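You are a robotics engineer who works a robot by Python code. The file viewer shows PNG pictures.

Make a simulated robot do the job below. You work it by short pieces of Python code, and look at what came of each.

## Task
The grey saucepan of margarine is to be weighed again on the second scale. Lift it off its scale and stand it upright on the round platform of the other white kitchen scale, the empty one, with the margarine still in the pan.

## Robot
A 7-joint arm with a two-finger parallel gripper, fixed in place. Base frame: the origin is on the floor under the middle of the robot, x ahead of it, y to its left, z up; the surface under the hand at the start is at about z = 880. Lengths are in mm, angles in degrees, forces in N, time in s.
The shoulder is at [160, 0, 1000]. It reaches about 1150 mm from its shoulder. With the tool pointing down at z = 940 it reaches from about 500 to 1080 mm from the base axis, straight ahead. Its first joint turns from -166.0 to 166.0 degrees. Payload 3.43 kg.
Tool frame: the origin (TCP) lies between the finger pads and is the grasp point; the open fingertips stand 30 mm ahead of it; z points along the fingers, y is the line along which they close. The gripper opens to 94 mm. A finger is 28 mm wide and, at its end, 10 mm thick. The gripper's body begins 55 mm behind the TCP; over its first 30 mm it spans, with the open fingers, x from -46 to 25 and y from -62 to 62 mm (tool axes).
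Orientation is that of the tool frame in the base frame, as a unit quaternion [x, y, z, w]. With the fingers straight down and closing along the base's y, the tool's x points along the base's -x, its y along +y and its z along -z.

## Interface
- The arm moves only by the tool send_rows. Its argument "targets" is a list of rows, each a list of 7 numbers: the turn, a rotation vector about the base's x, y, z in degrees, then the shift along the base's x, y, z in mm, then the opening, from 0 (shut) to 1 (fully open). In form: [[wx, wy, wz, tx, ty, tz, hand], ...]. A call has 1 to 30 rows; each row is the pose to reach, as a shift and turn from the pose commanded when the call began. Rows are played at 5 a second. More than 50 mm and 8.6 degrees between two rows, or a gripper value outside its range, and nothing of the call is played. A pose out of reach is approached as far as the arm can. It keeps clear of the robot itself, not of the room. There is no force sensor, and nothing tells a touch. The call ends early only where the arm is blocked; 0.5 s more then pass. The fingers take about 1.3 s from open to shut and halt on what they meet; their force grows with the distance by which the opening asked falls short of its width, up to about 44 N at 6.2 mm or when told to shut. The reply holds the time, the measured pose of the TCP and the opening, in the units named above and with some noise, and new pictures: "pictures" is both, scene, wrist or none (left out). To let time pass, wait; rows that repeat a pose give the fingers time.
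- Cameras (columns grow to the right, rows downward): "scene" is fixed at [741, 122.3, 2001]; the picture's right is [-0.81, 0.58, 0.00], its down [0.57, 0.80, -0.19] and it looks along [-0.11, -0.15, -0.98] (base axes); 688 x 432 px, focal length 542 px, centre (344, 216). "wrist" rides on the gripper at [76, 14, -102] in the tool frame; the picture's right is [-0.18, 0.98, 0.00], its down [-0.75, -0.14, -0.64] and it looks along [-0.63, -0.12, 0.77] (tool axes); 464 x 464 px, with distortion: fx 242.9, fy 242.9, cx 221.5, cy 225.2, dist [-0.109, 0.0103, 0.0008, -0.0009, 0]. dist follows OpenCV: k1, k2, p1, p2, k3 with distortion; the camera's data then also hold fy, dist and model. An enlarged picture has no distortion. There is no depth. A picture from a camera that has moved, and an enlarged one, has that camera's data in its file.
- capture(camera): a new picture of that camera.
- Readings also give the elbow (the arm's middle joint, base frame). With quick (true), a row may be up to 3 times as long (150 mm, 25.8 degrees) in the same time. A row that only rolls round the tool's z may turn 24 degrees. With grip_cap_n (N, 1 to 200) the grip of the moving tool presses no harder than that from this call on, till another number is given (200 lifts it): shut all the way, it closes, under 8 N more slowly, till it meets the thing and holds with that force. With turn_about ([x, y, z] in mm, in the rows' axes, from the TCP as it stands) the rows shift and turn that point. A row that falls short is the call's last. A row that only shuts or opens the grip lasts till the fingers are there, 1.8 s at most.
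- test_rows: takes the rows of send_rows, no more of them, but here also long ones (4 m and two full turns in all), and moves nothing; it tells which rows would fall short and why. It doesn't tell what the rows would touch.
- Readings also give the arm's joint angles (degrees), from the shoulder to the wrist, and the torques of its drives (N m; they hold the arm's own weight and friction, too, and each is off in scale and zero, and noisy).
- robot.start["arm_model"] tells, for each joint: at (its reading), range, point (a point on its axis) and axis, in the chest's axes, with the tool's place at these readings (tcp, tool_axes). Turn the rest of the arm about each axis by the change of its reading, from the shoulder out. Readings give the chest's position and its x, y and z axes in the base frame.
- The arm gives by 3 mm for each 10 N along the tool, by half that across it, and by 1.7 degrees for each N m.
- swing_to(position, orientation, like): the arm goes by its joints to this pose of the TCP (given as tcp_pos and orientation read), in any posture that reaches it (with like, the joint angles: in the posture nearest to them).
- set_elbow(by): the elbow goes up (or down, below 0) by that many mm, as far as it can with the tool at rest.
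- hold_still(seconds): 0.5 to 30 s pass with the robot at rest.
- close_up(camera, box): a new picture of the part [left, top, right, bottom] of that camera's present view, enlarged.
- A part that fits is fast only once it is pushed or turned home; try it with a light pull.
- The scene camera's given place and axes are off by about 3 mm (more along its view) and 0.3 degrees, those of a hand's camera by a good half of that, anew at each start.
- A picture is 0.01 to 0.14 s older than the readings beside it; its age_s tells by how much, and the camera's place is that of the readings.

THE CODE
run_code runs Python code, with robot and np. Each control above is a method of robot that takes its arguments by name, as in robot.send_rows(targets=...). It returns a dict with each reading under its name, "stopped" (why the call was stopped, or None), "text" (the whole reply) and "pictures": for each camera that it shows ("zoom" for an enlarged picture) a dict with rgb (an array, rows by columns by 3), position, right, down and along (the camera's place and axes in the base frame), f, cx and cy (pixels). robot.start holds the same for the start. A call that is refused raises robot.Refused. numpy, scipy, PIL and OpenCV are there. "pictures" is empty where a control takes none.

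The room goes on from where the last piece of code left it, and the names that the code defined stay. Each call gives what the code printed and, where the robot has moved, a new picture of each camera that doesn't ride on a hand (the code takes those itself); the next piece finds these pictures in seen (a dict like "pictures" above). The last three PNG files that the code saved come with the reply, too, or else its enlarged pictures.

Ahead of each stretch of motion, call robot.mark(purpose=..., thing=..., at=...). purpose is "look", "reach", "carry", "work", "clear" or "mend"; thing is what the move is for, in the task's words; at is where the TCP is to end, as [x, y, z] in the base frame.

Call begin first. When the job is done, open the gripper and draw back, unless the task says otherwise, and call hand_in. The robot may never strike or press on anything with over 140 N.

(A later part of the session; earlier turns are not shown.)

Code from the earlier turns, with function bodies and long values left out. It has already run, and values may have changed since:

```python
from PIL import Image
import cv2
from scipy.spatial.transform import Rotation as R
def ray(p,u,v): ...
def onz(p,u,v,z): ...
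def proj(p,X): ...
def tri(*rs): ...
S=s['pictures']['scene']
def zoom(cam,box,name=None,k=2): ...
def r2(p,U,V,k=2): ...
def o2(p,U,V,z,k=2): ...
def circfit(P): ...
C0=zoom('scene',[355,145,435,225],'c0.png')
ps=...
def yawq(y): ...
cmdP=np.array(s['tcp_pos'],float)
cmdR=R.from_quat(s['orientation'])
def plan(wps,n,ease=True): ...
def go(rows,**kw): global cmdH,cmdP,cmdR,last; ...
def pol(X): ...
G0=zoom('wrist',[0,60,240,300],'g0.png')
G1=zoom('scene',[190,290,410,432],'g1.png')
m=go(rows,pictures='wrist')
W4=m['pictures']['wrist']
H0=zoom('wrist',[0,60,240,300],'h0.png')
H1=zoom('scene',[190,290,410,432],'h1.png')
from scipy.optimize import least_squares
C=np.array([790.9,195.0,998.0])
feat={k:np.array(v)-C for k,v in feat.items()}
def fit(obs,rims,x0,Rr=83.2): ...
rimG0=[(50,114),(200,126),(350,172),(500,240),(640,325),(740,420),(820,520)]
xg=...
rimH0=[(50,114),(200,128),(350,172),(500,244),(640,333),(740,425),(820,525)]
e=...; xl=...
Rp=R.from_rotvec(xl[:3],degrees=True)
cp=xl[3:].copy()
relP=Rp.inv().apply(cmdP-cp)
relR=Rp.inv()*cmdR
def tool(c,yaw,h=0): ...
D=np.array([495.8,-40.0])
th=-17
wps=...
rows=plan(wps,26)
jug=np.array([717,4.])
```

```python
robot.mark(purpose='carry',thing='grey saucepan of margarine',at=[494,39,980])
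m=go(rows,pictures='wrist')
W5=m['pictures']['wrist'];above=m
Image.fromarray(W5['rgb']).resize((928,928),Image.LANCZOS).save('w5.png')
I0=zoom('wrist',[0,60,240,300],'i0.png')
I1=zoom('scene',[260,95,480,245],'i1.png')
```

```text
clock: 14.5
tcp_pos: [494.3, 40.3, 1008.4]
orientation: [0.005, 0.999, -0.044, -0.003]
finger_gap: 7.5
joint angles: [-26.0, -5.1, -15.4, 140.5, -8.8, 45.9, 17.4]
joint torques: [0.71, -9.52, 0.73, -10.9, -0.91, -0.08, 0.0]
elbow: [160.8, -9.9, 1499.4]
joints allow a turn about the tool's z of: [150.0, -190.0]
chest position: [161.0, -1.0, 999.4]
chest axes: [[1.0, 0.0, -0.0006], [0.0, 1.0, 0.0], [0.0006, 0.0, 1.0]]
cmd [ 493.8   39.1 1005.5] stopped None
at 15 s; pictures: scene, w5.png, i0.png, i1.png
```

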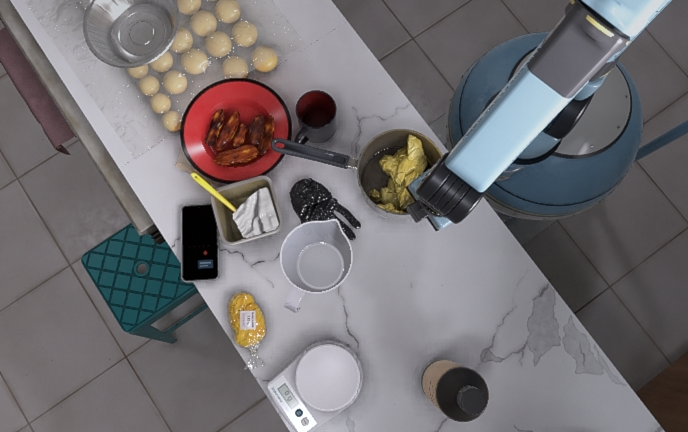

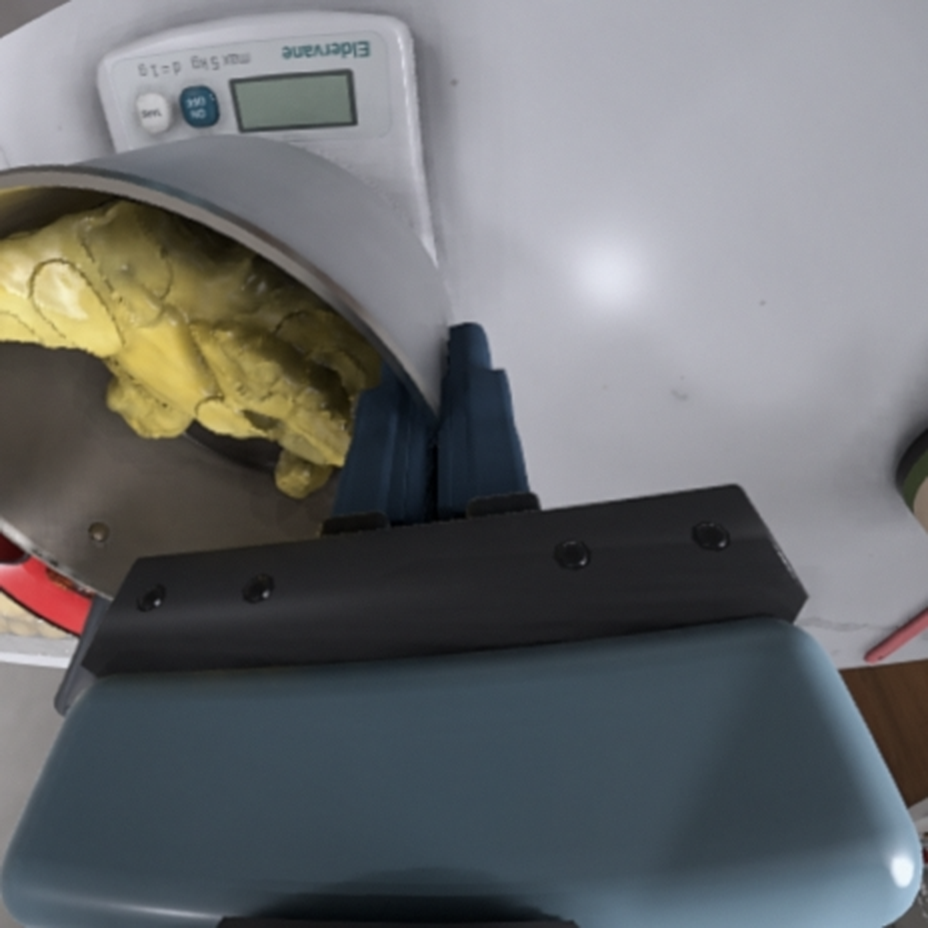

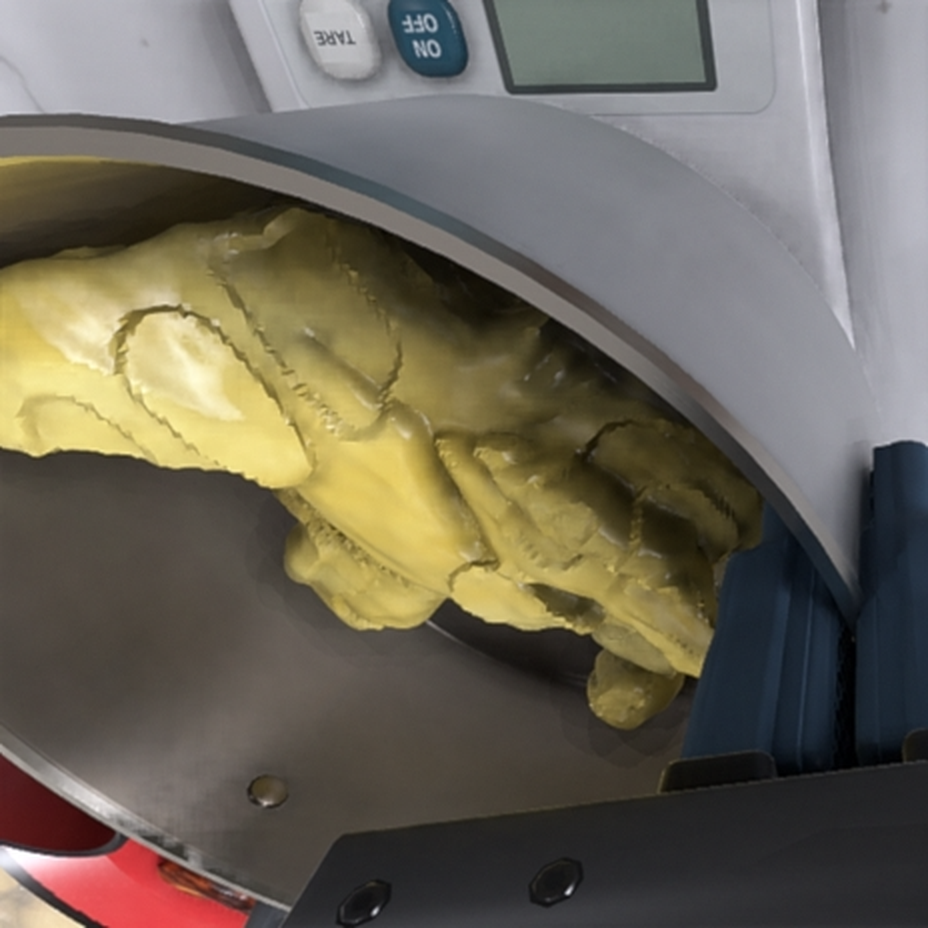

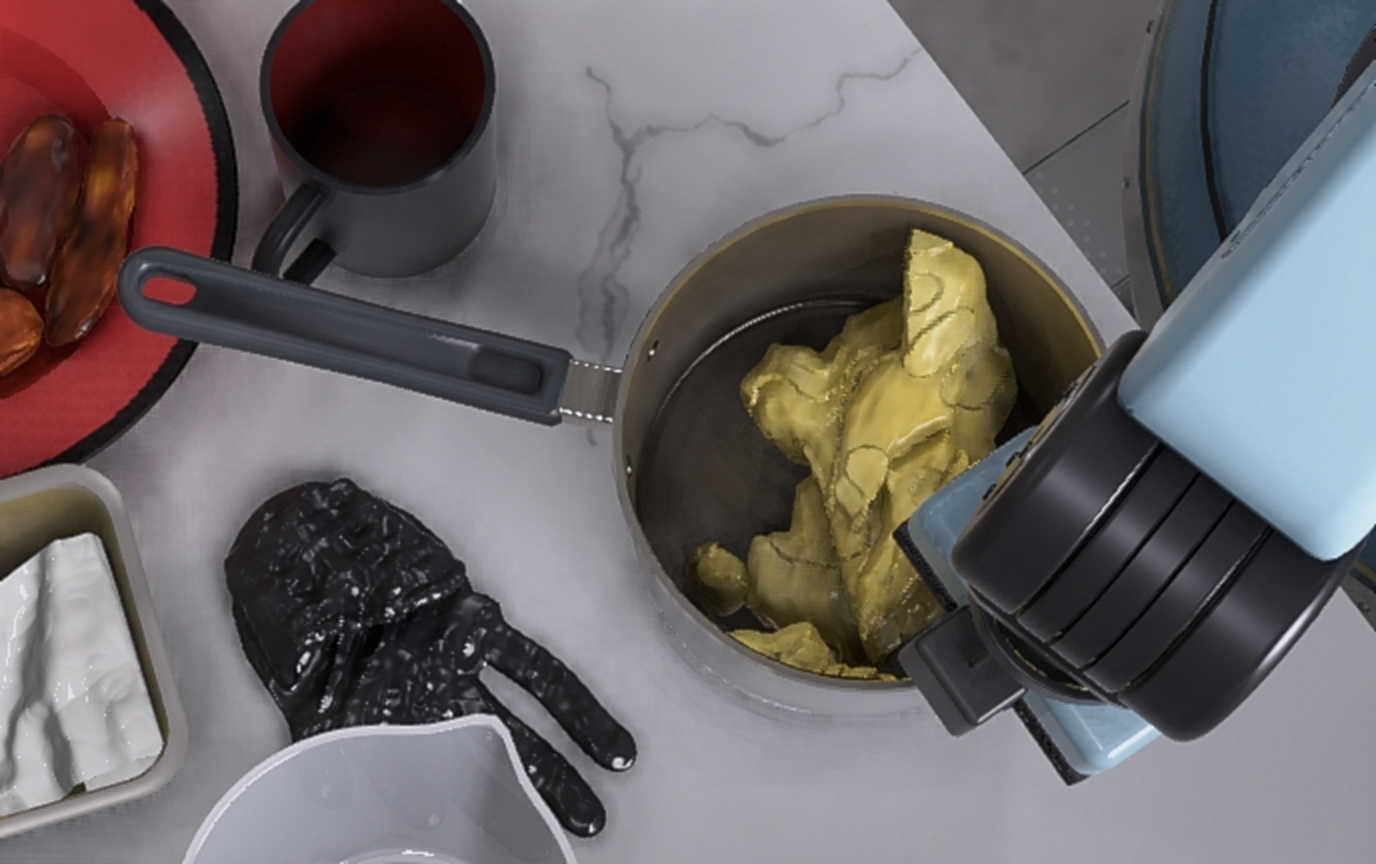

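```python
xa,e=fit([(I1,'r1',653,351),(I1,'r2',629,469),(I1,'mc',912,228),(I1,'hh',167,291),(I1,'hr',568,360),(I0,'r1',267,792),(I0,'mr',436,435)],
  [(I0,rimH0),(I1,[(612,440),(640,320),(730,230),(860,193),(980,222),(1080,305),(870,687),(760,660),(650,565)])],[0,0,-17,*D,1023]);print(xa,e)
print('display corners',tri(r2(C0,1011,248),r2(I0,508,94)),tri(r2(C0,1122,461),r2(I0,717,90)))
print('on/off',tri(r2(C0,1027,161),r2(I0,428,35)),'tare',tri(r2(C0,981,71),r2(I0,338,37)),'speck',tri(r2(C0,1242,620),r2(I0,884,7)))
J=zoom('scene',[260,335,380,432],'j.png')
```

```text
[   0.7    0.3  -16.2  495.2  -38.6 1023.2] [ 0.4  0.2 -0.1  1.2 -0.6 -0.1  1.3 -0.3 -0.3  0.3 -0.5  0.2 -0.2 -0.3
  0.1 -1.9  0.5 -2.8 -1.7  0.7 -1.2  0.9  0.7  0.4 -0.   0.  -0.5 -0.9
  0.1  0.4 -0.6 -0.8 -1.6 -1.   0.3 -0.2  0.3]
display corners (array([421.3, -34.7, 906.5]), [1.8, 1.8]) (array([428.9,  10.5, 902.8]), [2.0, 2.0])
on/off (array([408.7, -46.3, 908.1]), [1.6, 1.6]) tare (array([405.3, -65.7, 908.8]), [1.5, 1.5]) speck (array([421.7,  46.7, 873.4]), [2.1, 2.1])
at 15 s; pictures: j.png
```

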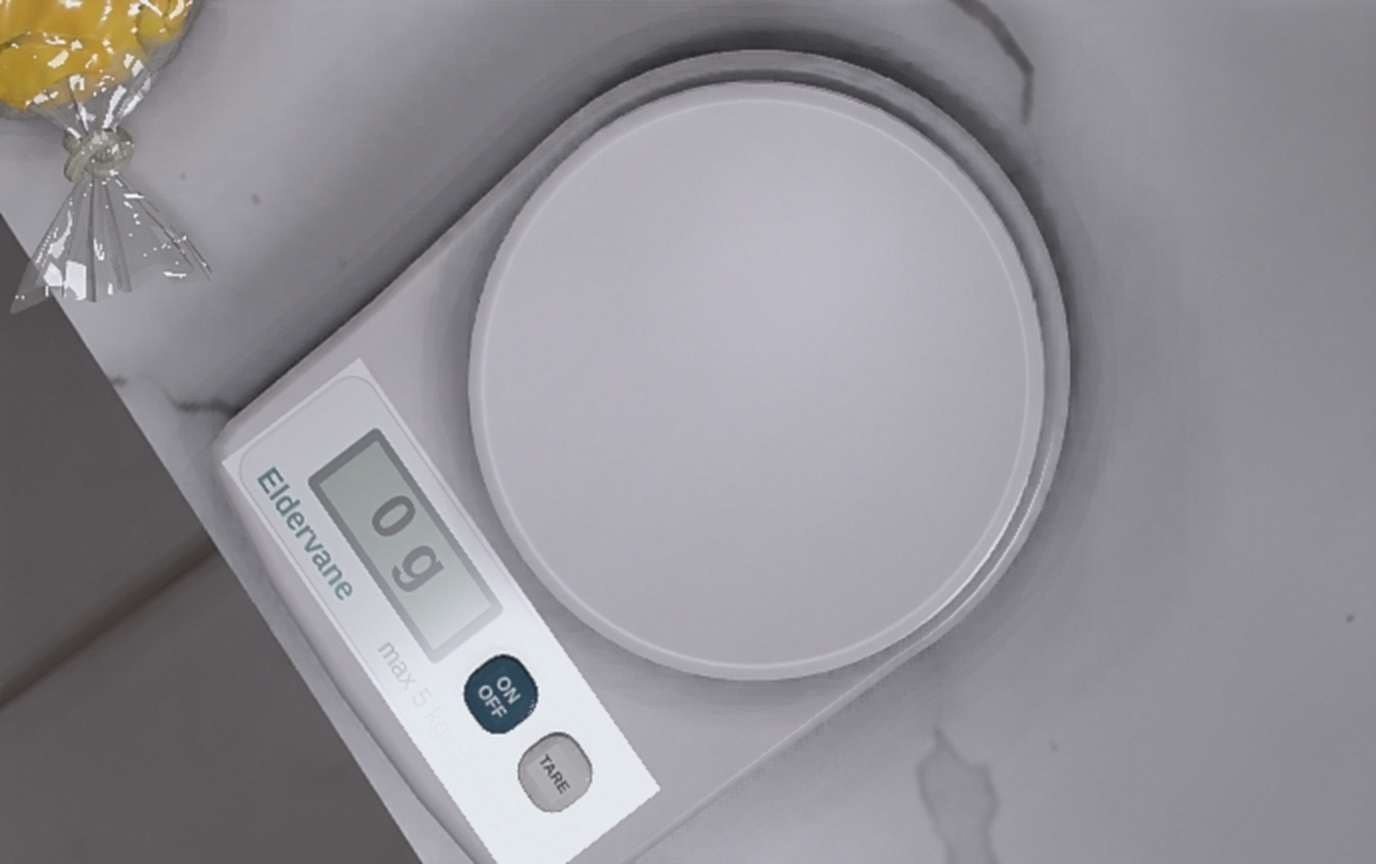

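```python
p1=[(469,385),(510,222),(620,118),(765,82),(900,124),(1005,230),(1045,380),(1000,540),(890,646),(755,681),(620,642),(510,535)]
c1=circfit([o2(J,*q,911) for q in p1]);print(c1,circfit([o2(C0,*q,911) for q in ps]))
print('buttons', np.linalg.norm(o2(J,500,693,908)-o2(J,555,772,908)), np.linalg.norm(o2(C0,1027,161,908)-o2(C0,981,71,908)))
print('disp',np.linalg.norm(o2(J,376,428,906)-o2(J,504,610,906)),np.linalg.norm(o2(C0,1011,248,906)-o2(C0,1122,461,906)))
```

```text
(array([830.6, 193.5]), np.float64(62.6), np.float64(0.32)) (array([495.3, -40.4]), np.float64(62.8), np.float64(0.36))
buttons 20.17233636553419 20.037833554398876
disp 47.4158101670644 46.972974569317564
at 15 s; pictures: none, as the robot has not moved
```

```python
robot.mark(purpose='carry',thing='grey saucepan of margarine',at=[495,38,978])
rows=plan([(cmdP+[1.5,-1.5,-28.5],cmdR,0)],7)
m=go(rows,pictures='wrist')
W6=m['pictures']['wrist'];down=m
Image.fromarray(W6['rgb']).resize((928,928),Image.LANCZOS).save('w6.png')
K0=zoom('wrist',[0,60,240,300],'k0.png')
K1=zoom('scene',[260,95,480,245],'k1.png')
```

```text
clock: 16.2
tcp_pos: [495.3, 38.4, 983.1]
orientation: [0.005, 0.999, -0.048, 0.002]
finger_gap: 7.5
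joint angles: [-25.5, -2.4, -15.3, 142.3, -9.3, 41.2, 17.9]
joint torques: [0.71, -7.2, 0.28, -7.18, -0.72, -0.33, -0.05]
elbow: [183.6, 0.9, 1498.6]
joints allow a turn about the tool's z of: [150.0, -190.0]
chest position: [160.6, -1.0, 999.5]
chest axes: [[1.0, 0.0, -0.0002], [0.0, 1.0, 0.0], [0.0002, 0.0, 1.0]]
cmd [495.3  37.6 977. ] stopped None
at 16 s; pictures: scene, w6.png, k0.png, k1.png
```

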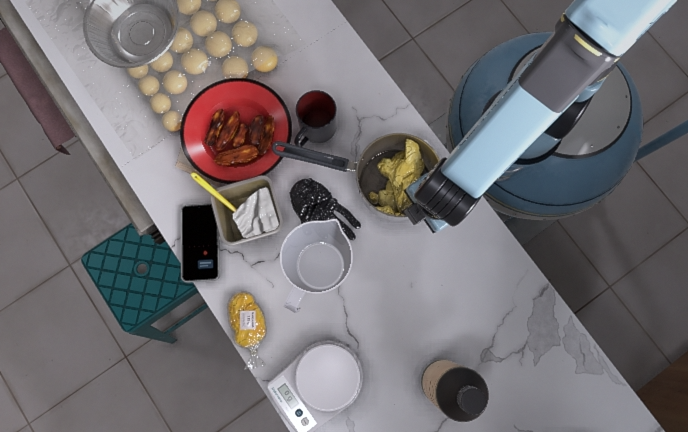

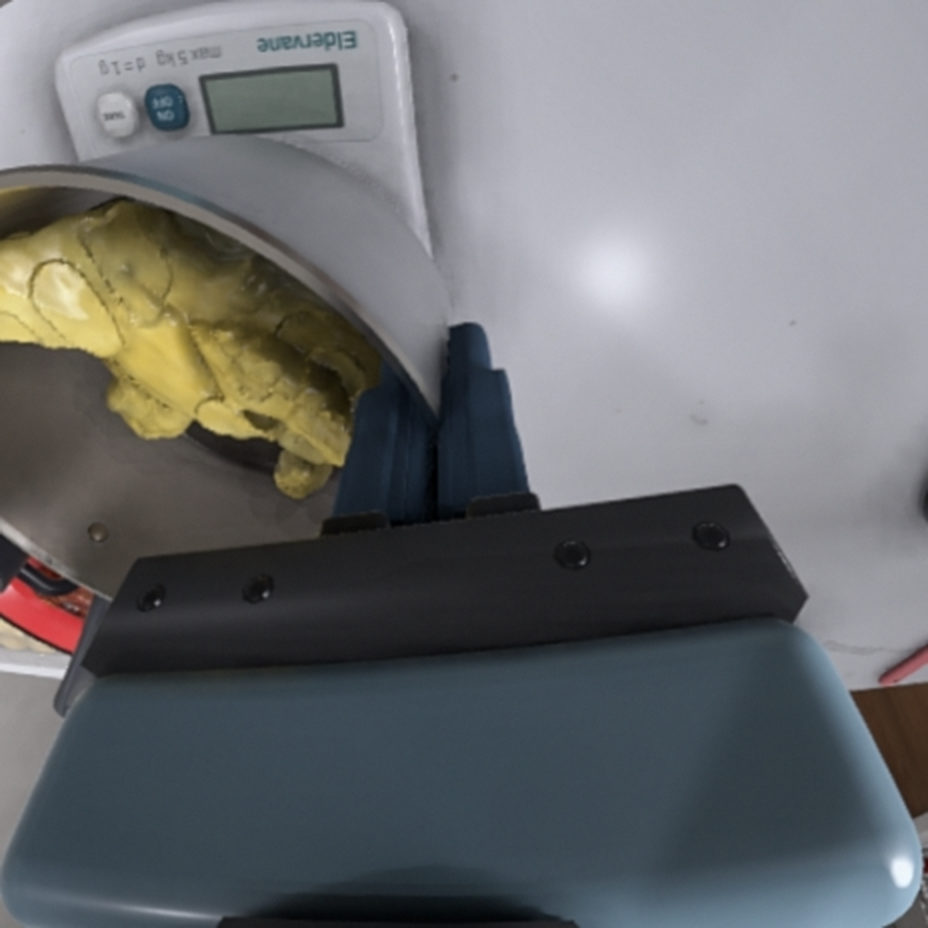

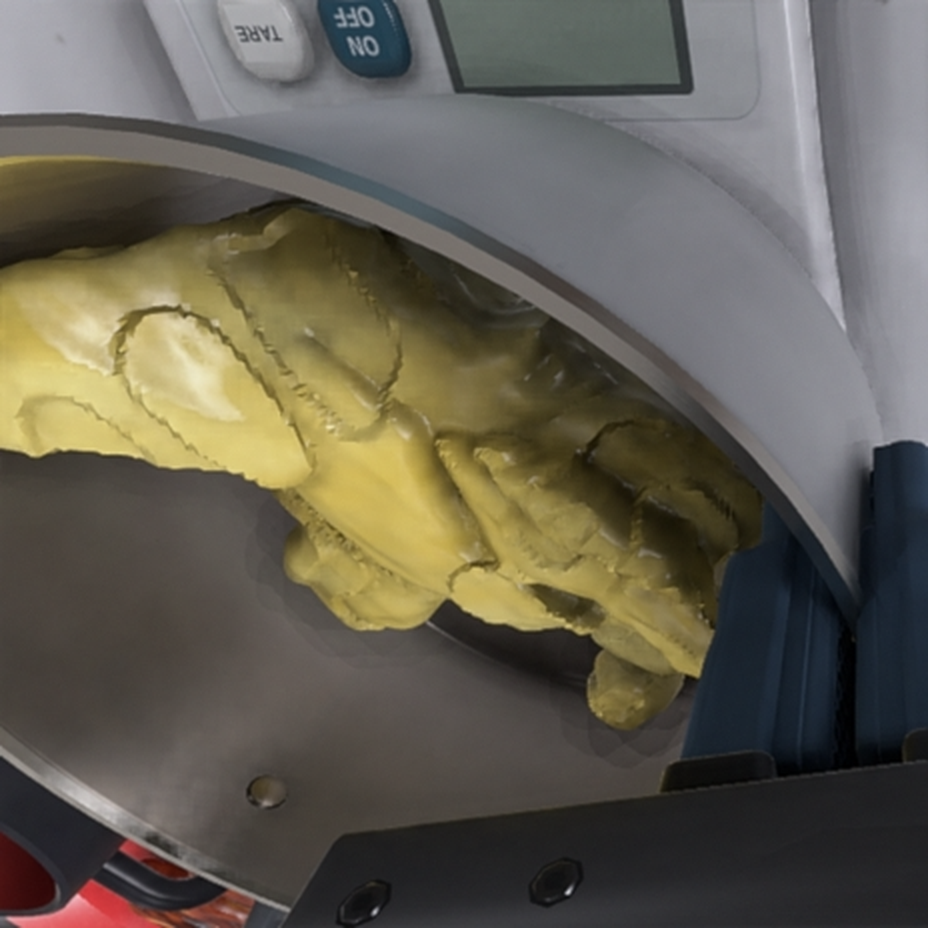

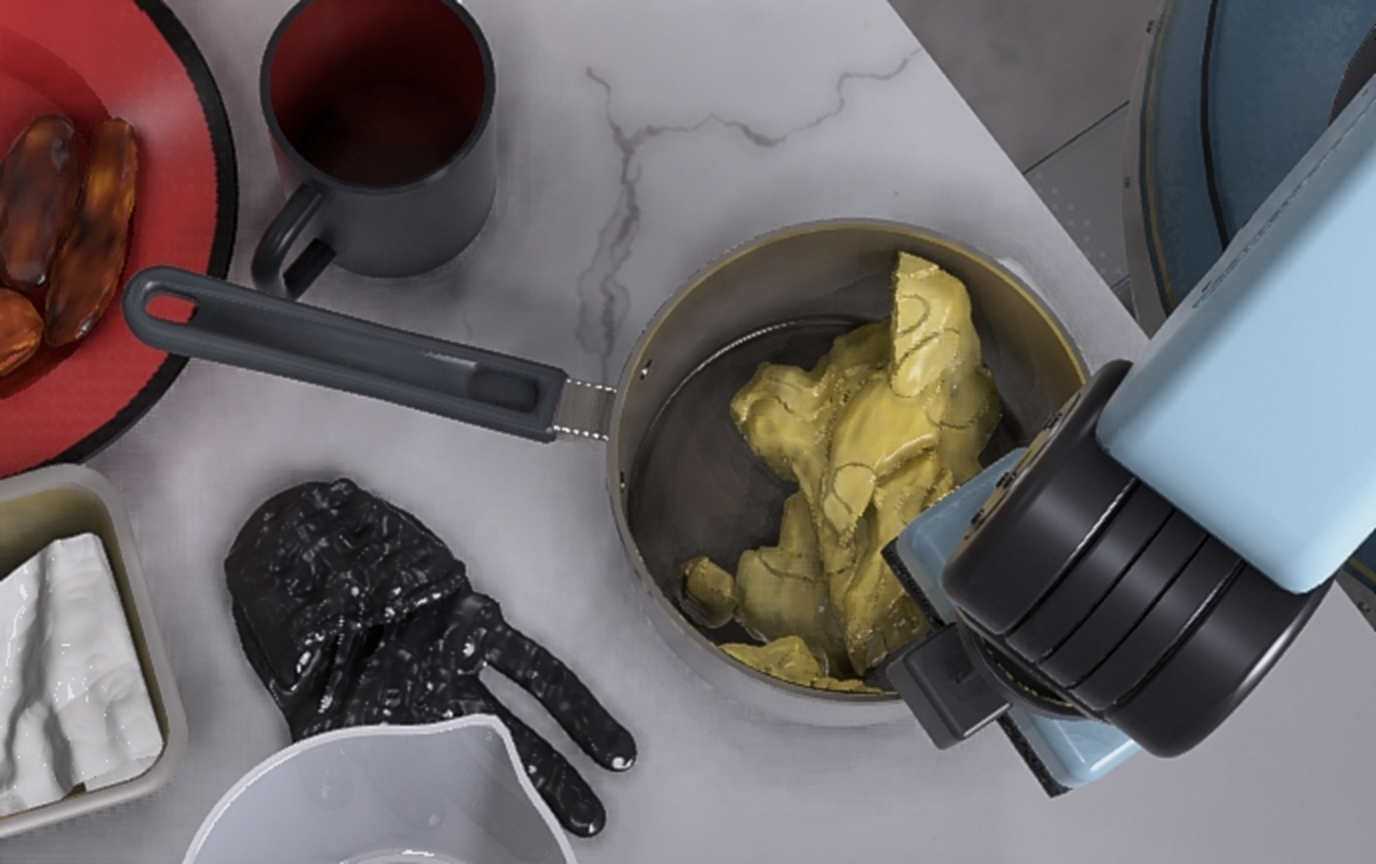

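```python
robot.mark(purpose='clear',thing='grey saucepan of margarine',at=[500,150,1170])
m=go([[0,0,0,0,0,0,23/94]])
print(m['finger_gap'])
assert m['finger_gap']>18
ax=-cmdR.apply([0,0,1])
rows=plan([(cmdP+ax*45,cmdR,23/94),(cmdP+ax*85,cmdR,23/94),(np.array([500,150,1170]),yawq(0),1.0)],12)
print(np.c_[rows[:,3:6]+cmdP,rows[:,6]*94])
m=go(rows,pictures='wrist')
W7=m['pictures']['wrist']
Image.fromarray(W7['rgb']).resize((928,928),Image.LANCZOS).save('w7.png')
L0=zoom('wrist',[0,0,240,240],'l0.png')
L1=zoom('scene',[260,95,480,245],'l1.png')
```

```text
clock: 16.8
tcp_pos: [495.6, 37.4, 979.3]
orientation: [0.005, 0.999, -0.042, -0.005]
finger_gap: 23.1
joint angles: [-25.2, -1.8, -15.8, 142.3, -7.9, 41.0, 16.0]
joint torques: [0.36, -8.54, 0.28, -7.31, -0.37, 0.08, -0.02]
elbow: [188.8, -0.9, 1501.2]
joints allow a turn about the tool's z of: [150.0, -190.0]
chest position: [160.8, -0.9, 999.5]
chest axes: [[1.0, 0.0, -0.0004], [0.0, 1.0, -0.0001], [0.0004, 0.0001, 1.0]]
cmd [495.3  37.6 977. ] stopped None
23.1
[[ 495.4   38.3  985.3   23. ]
 [ 495.6   39.6  999.6   23. ]
 [ 495.7   41.4 1019.3   23. ]
 [ 495.9   43.3 1044.3   23. ]
 [ 496.2   46.7 1069.2   23.3]
 [ 496.7   55.4 1092.7   27.6]
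 [ 497.3   69.7 1114.7   36.7]
 [ 497.9   88.  1133.8   49.4]
 [ 498.6  107.8 1148.8   63.6]
 [ 499.2  126.4 1159.6   76.9]
 [ 499.7  141.1 1166.4   87.5]
 [ 500.   150.  1170.    94. ]]
clock: 19.6
tcp_pos: [500.0, 148.3, 1172.0]
orientation: [0.001, 1.0, -0.001, -0.001]
finger_gap: 93.8
joint angles: [-33.8, -11.6, -8.5, 122.4, -2.0, 69.1, 26.2]
joint torques: [0.05, -6.94, 0.63, -11.06, 0.0, -0.37, -0.1]
elbow: [113.9, -37.6, 1495.7]
joints allow a turn about the tool's z of: [150.0, -270.0]
chest position: [160.7, -1.0, 999.5]
chest axes: [[1.0, 0.0, -0.0003], [0.0, 1.0, 0.0], [0.0003, 0.0, 1.0]]
cmd [ 500.  150. 1170.] stopped None
at 20 s; pictures: scene, w7.png, l0.png, l1.png
```

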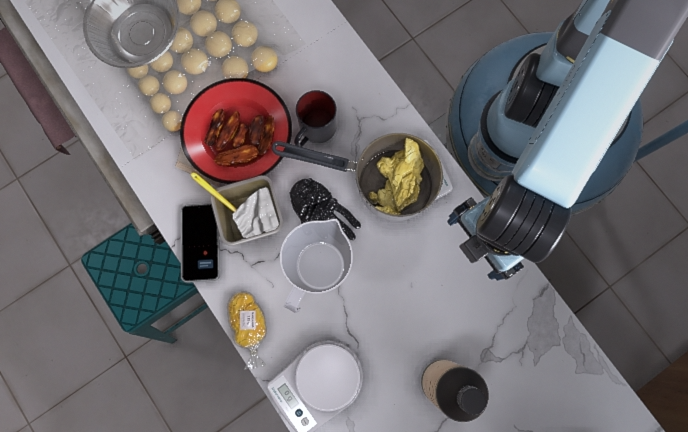

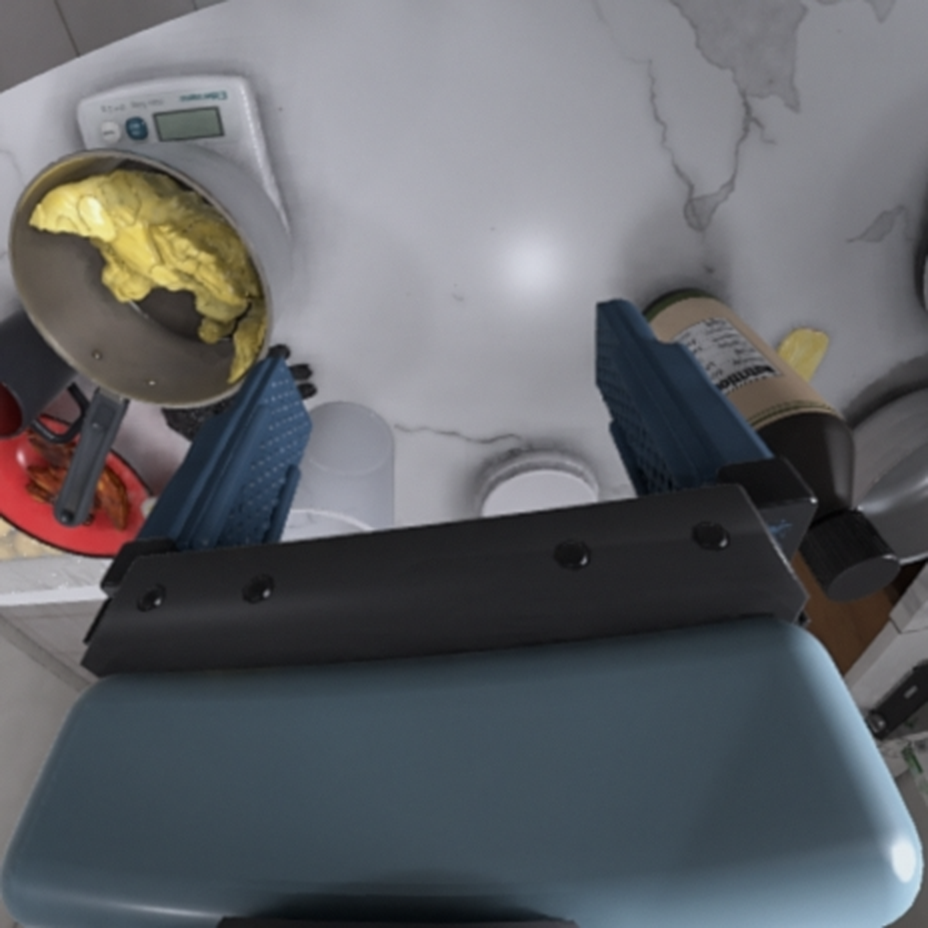

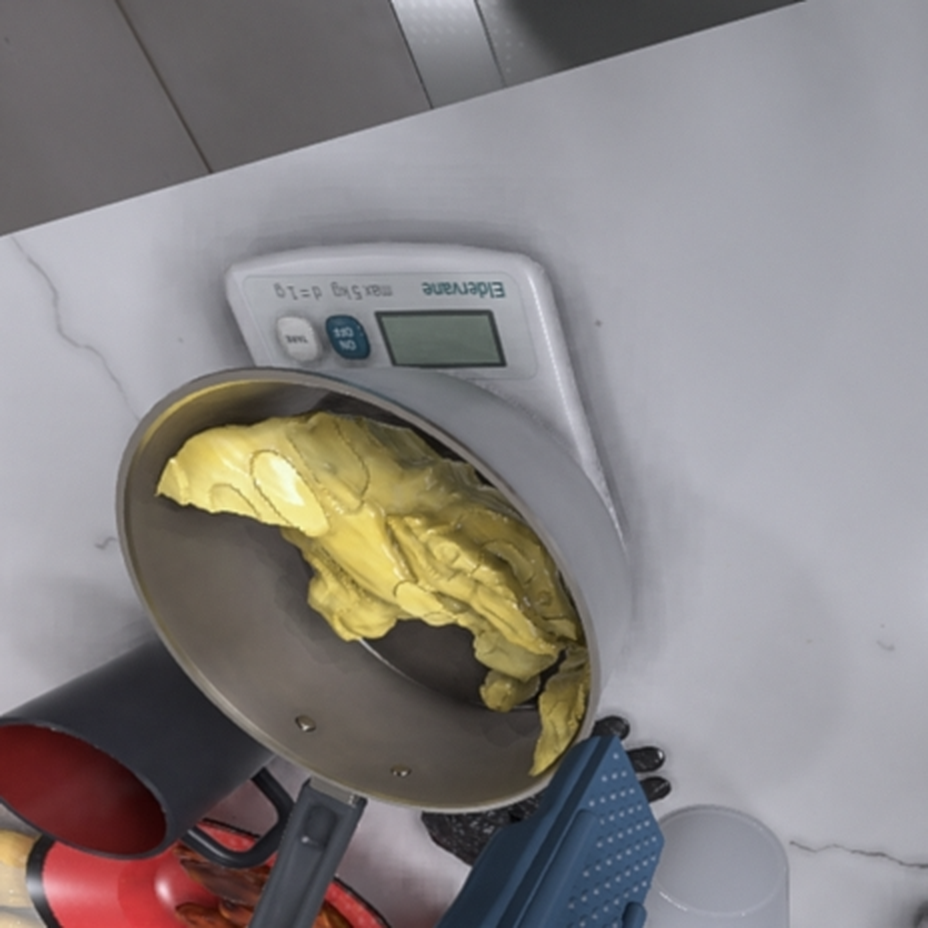

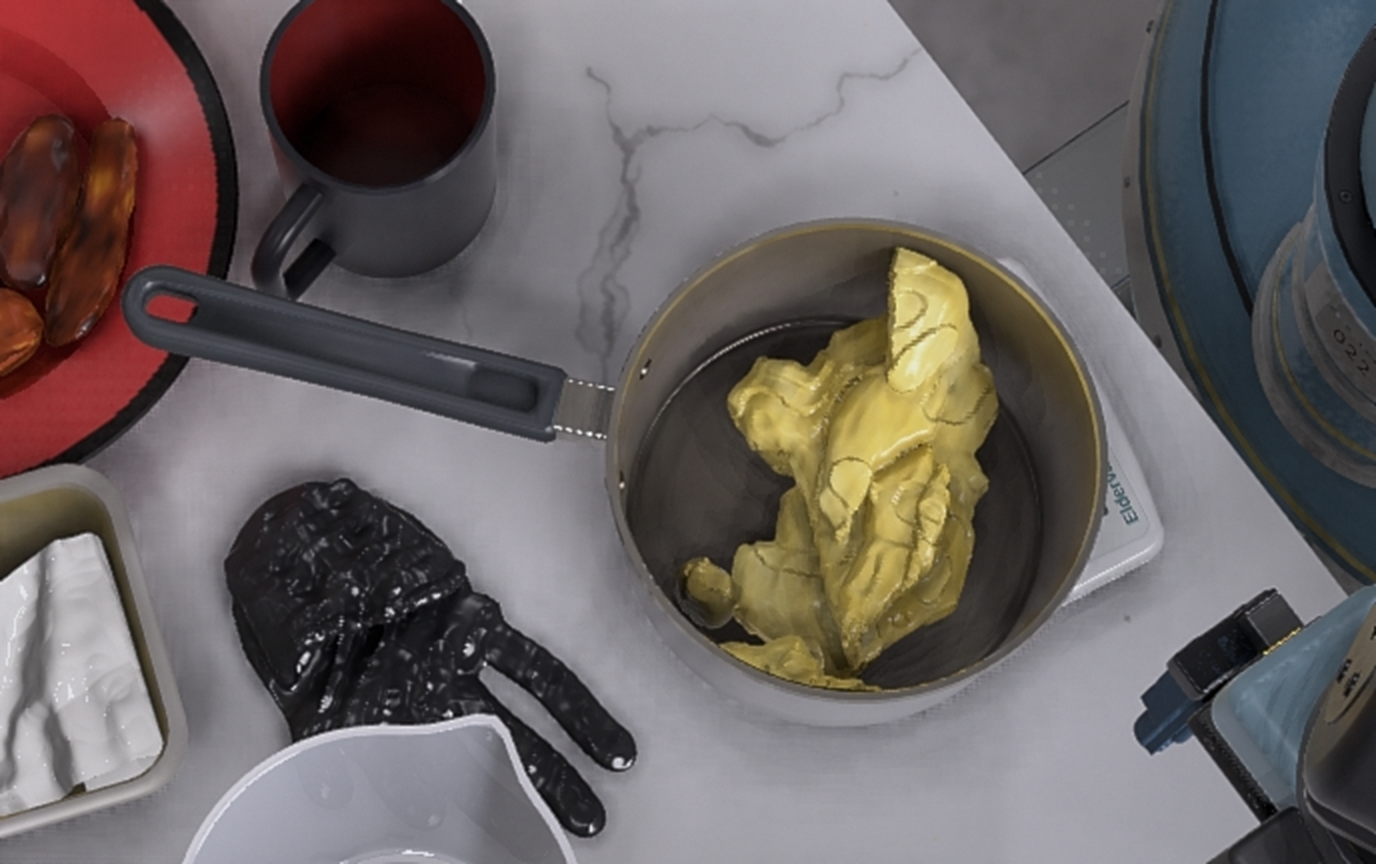

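```python
xf,e=fit([(L1,'r1',646,368),(L1,'r2',622,482),(L1,'hh',168,307),(L1,'hr',565,378),(L0,'r1',305,724),(L0,'r2',401,772)],
  [(L0,[(116,510),(150,410),(250,366),(380,390),(500,480),(600,680),(450,809),(250,740),(150,615)]),(L1,[(606,455),(640,330),(730,250),(850,216),(980,247),(1070,325),(1108,450),(1060,605),(860,701),(740,668),(645,580)])],[0,0,-17,*D,998]);print(xf,e)
print('rim',circfit([o2(L1,*q,998) for q in [(606,455),(640,330),(730,250),(850,216),(980,247),(1070,325),(1108,450),(1060,605),(860,701),(740,668),(645,580)]]))
now=robot.capture(camera='scene')['pictures']['scene']['rgb']
d=np.abs(cv2.GaussianBlur(now,(3,3),0).astype(int)-cv2.GaussianBlur(S['rgb'],(3,3),0).astype(int)).max(2)
Image.fromarray(np.clip(d*4,0,255).astype(np.uint8)).resize((1376,864)).save('diff.png')
```

```text
[ -0.9  -0.1 -16.1 495.8 -39.6 999.2] [ 0.4  0.  -0.1  0.5 -0.4  0.  -0.8 -1.   0.4  0.4 -0.2 -0.  -0.4  0.8
 -0.9 -0.4  0.3 -0.4 -0.   0.1  0.6  1.1 -1.7 -0.7 -1.9  2.5 -1.1  0.5
  0.3 -1.8 -1.3 -0.6  0.8 -0.3  0.1  0.5 -0.1  0.1]
rim (array([495.7, -39.4]), np.float64(83.3), np.float64(0.58))
at 20 s; pictures: diff.png
```

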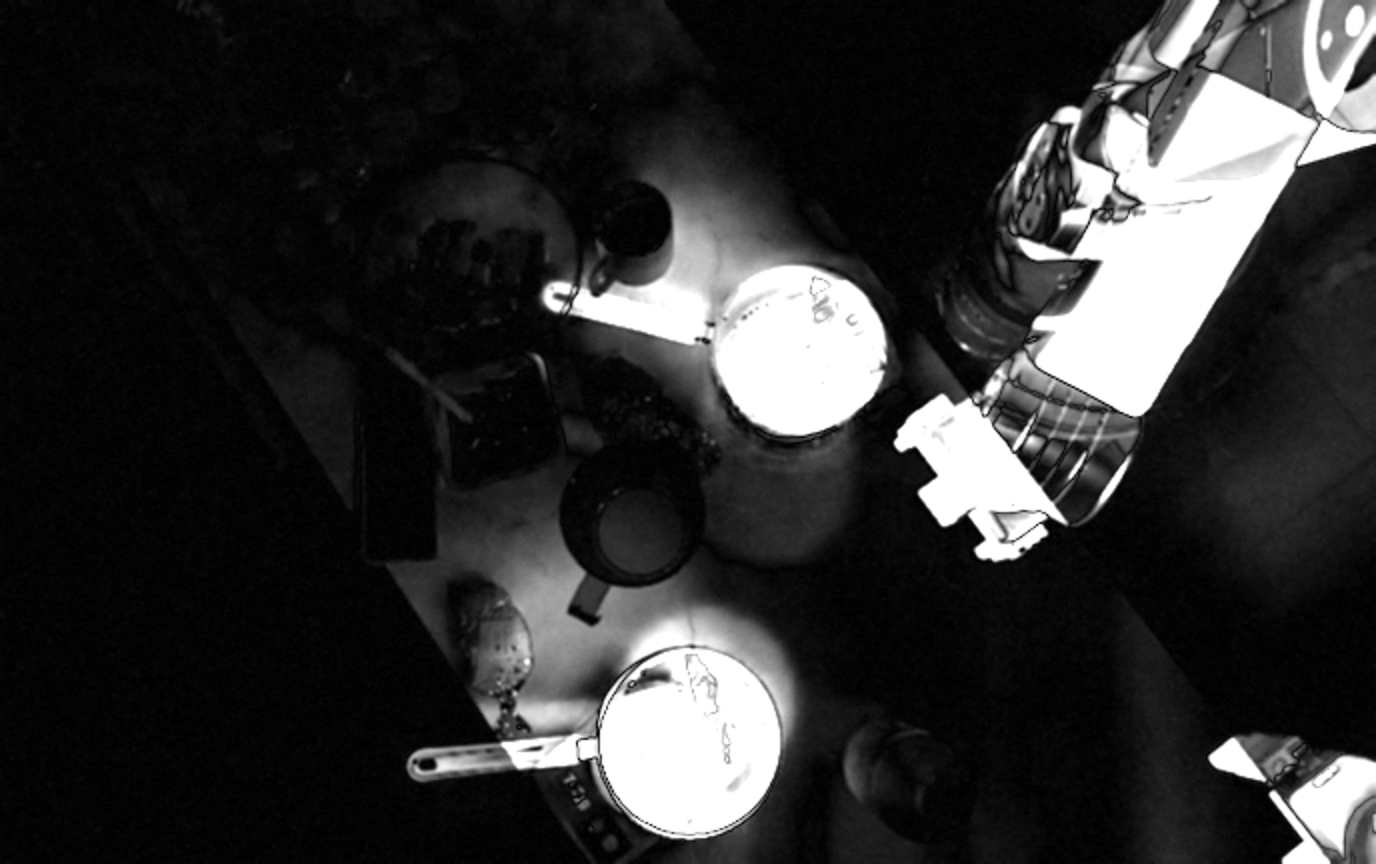

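Request:
hand_in()

```text
Handed in.
```

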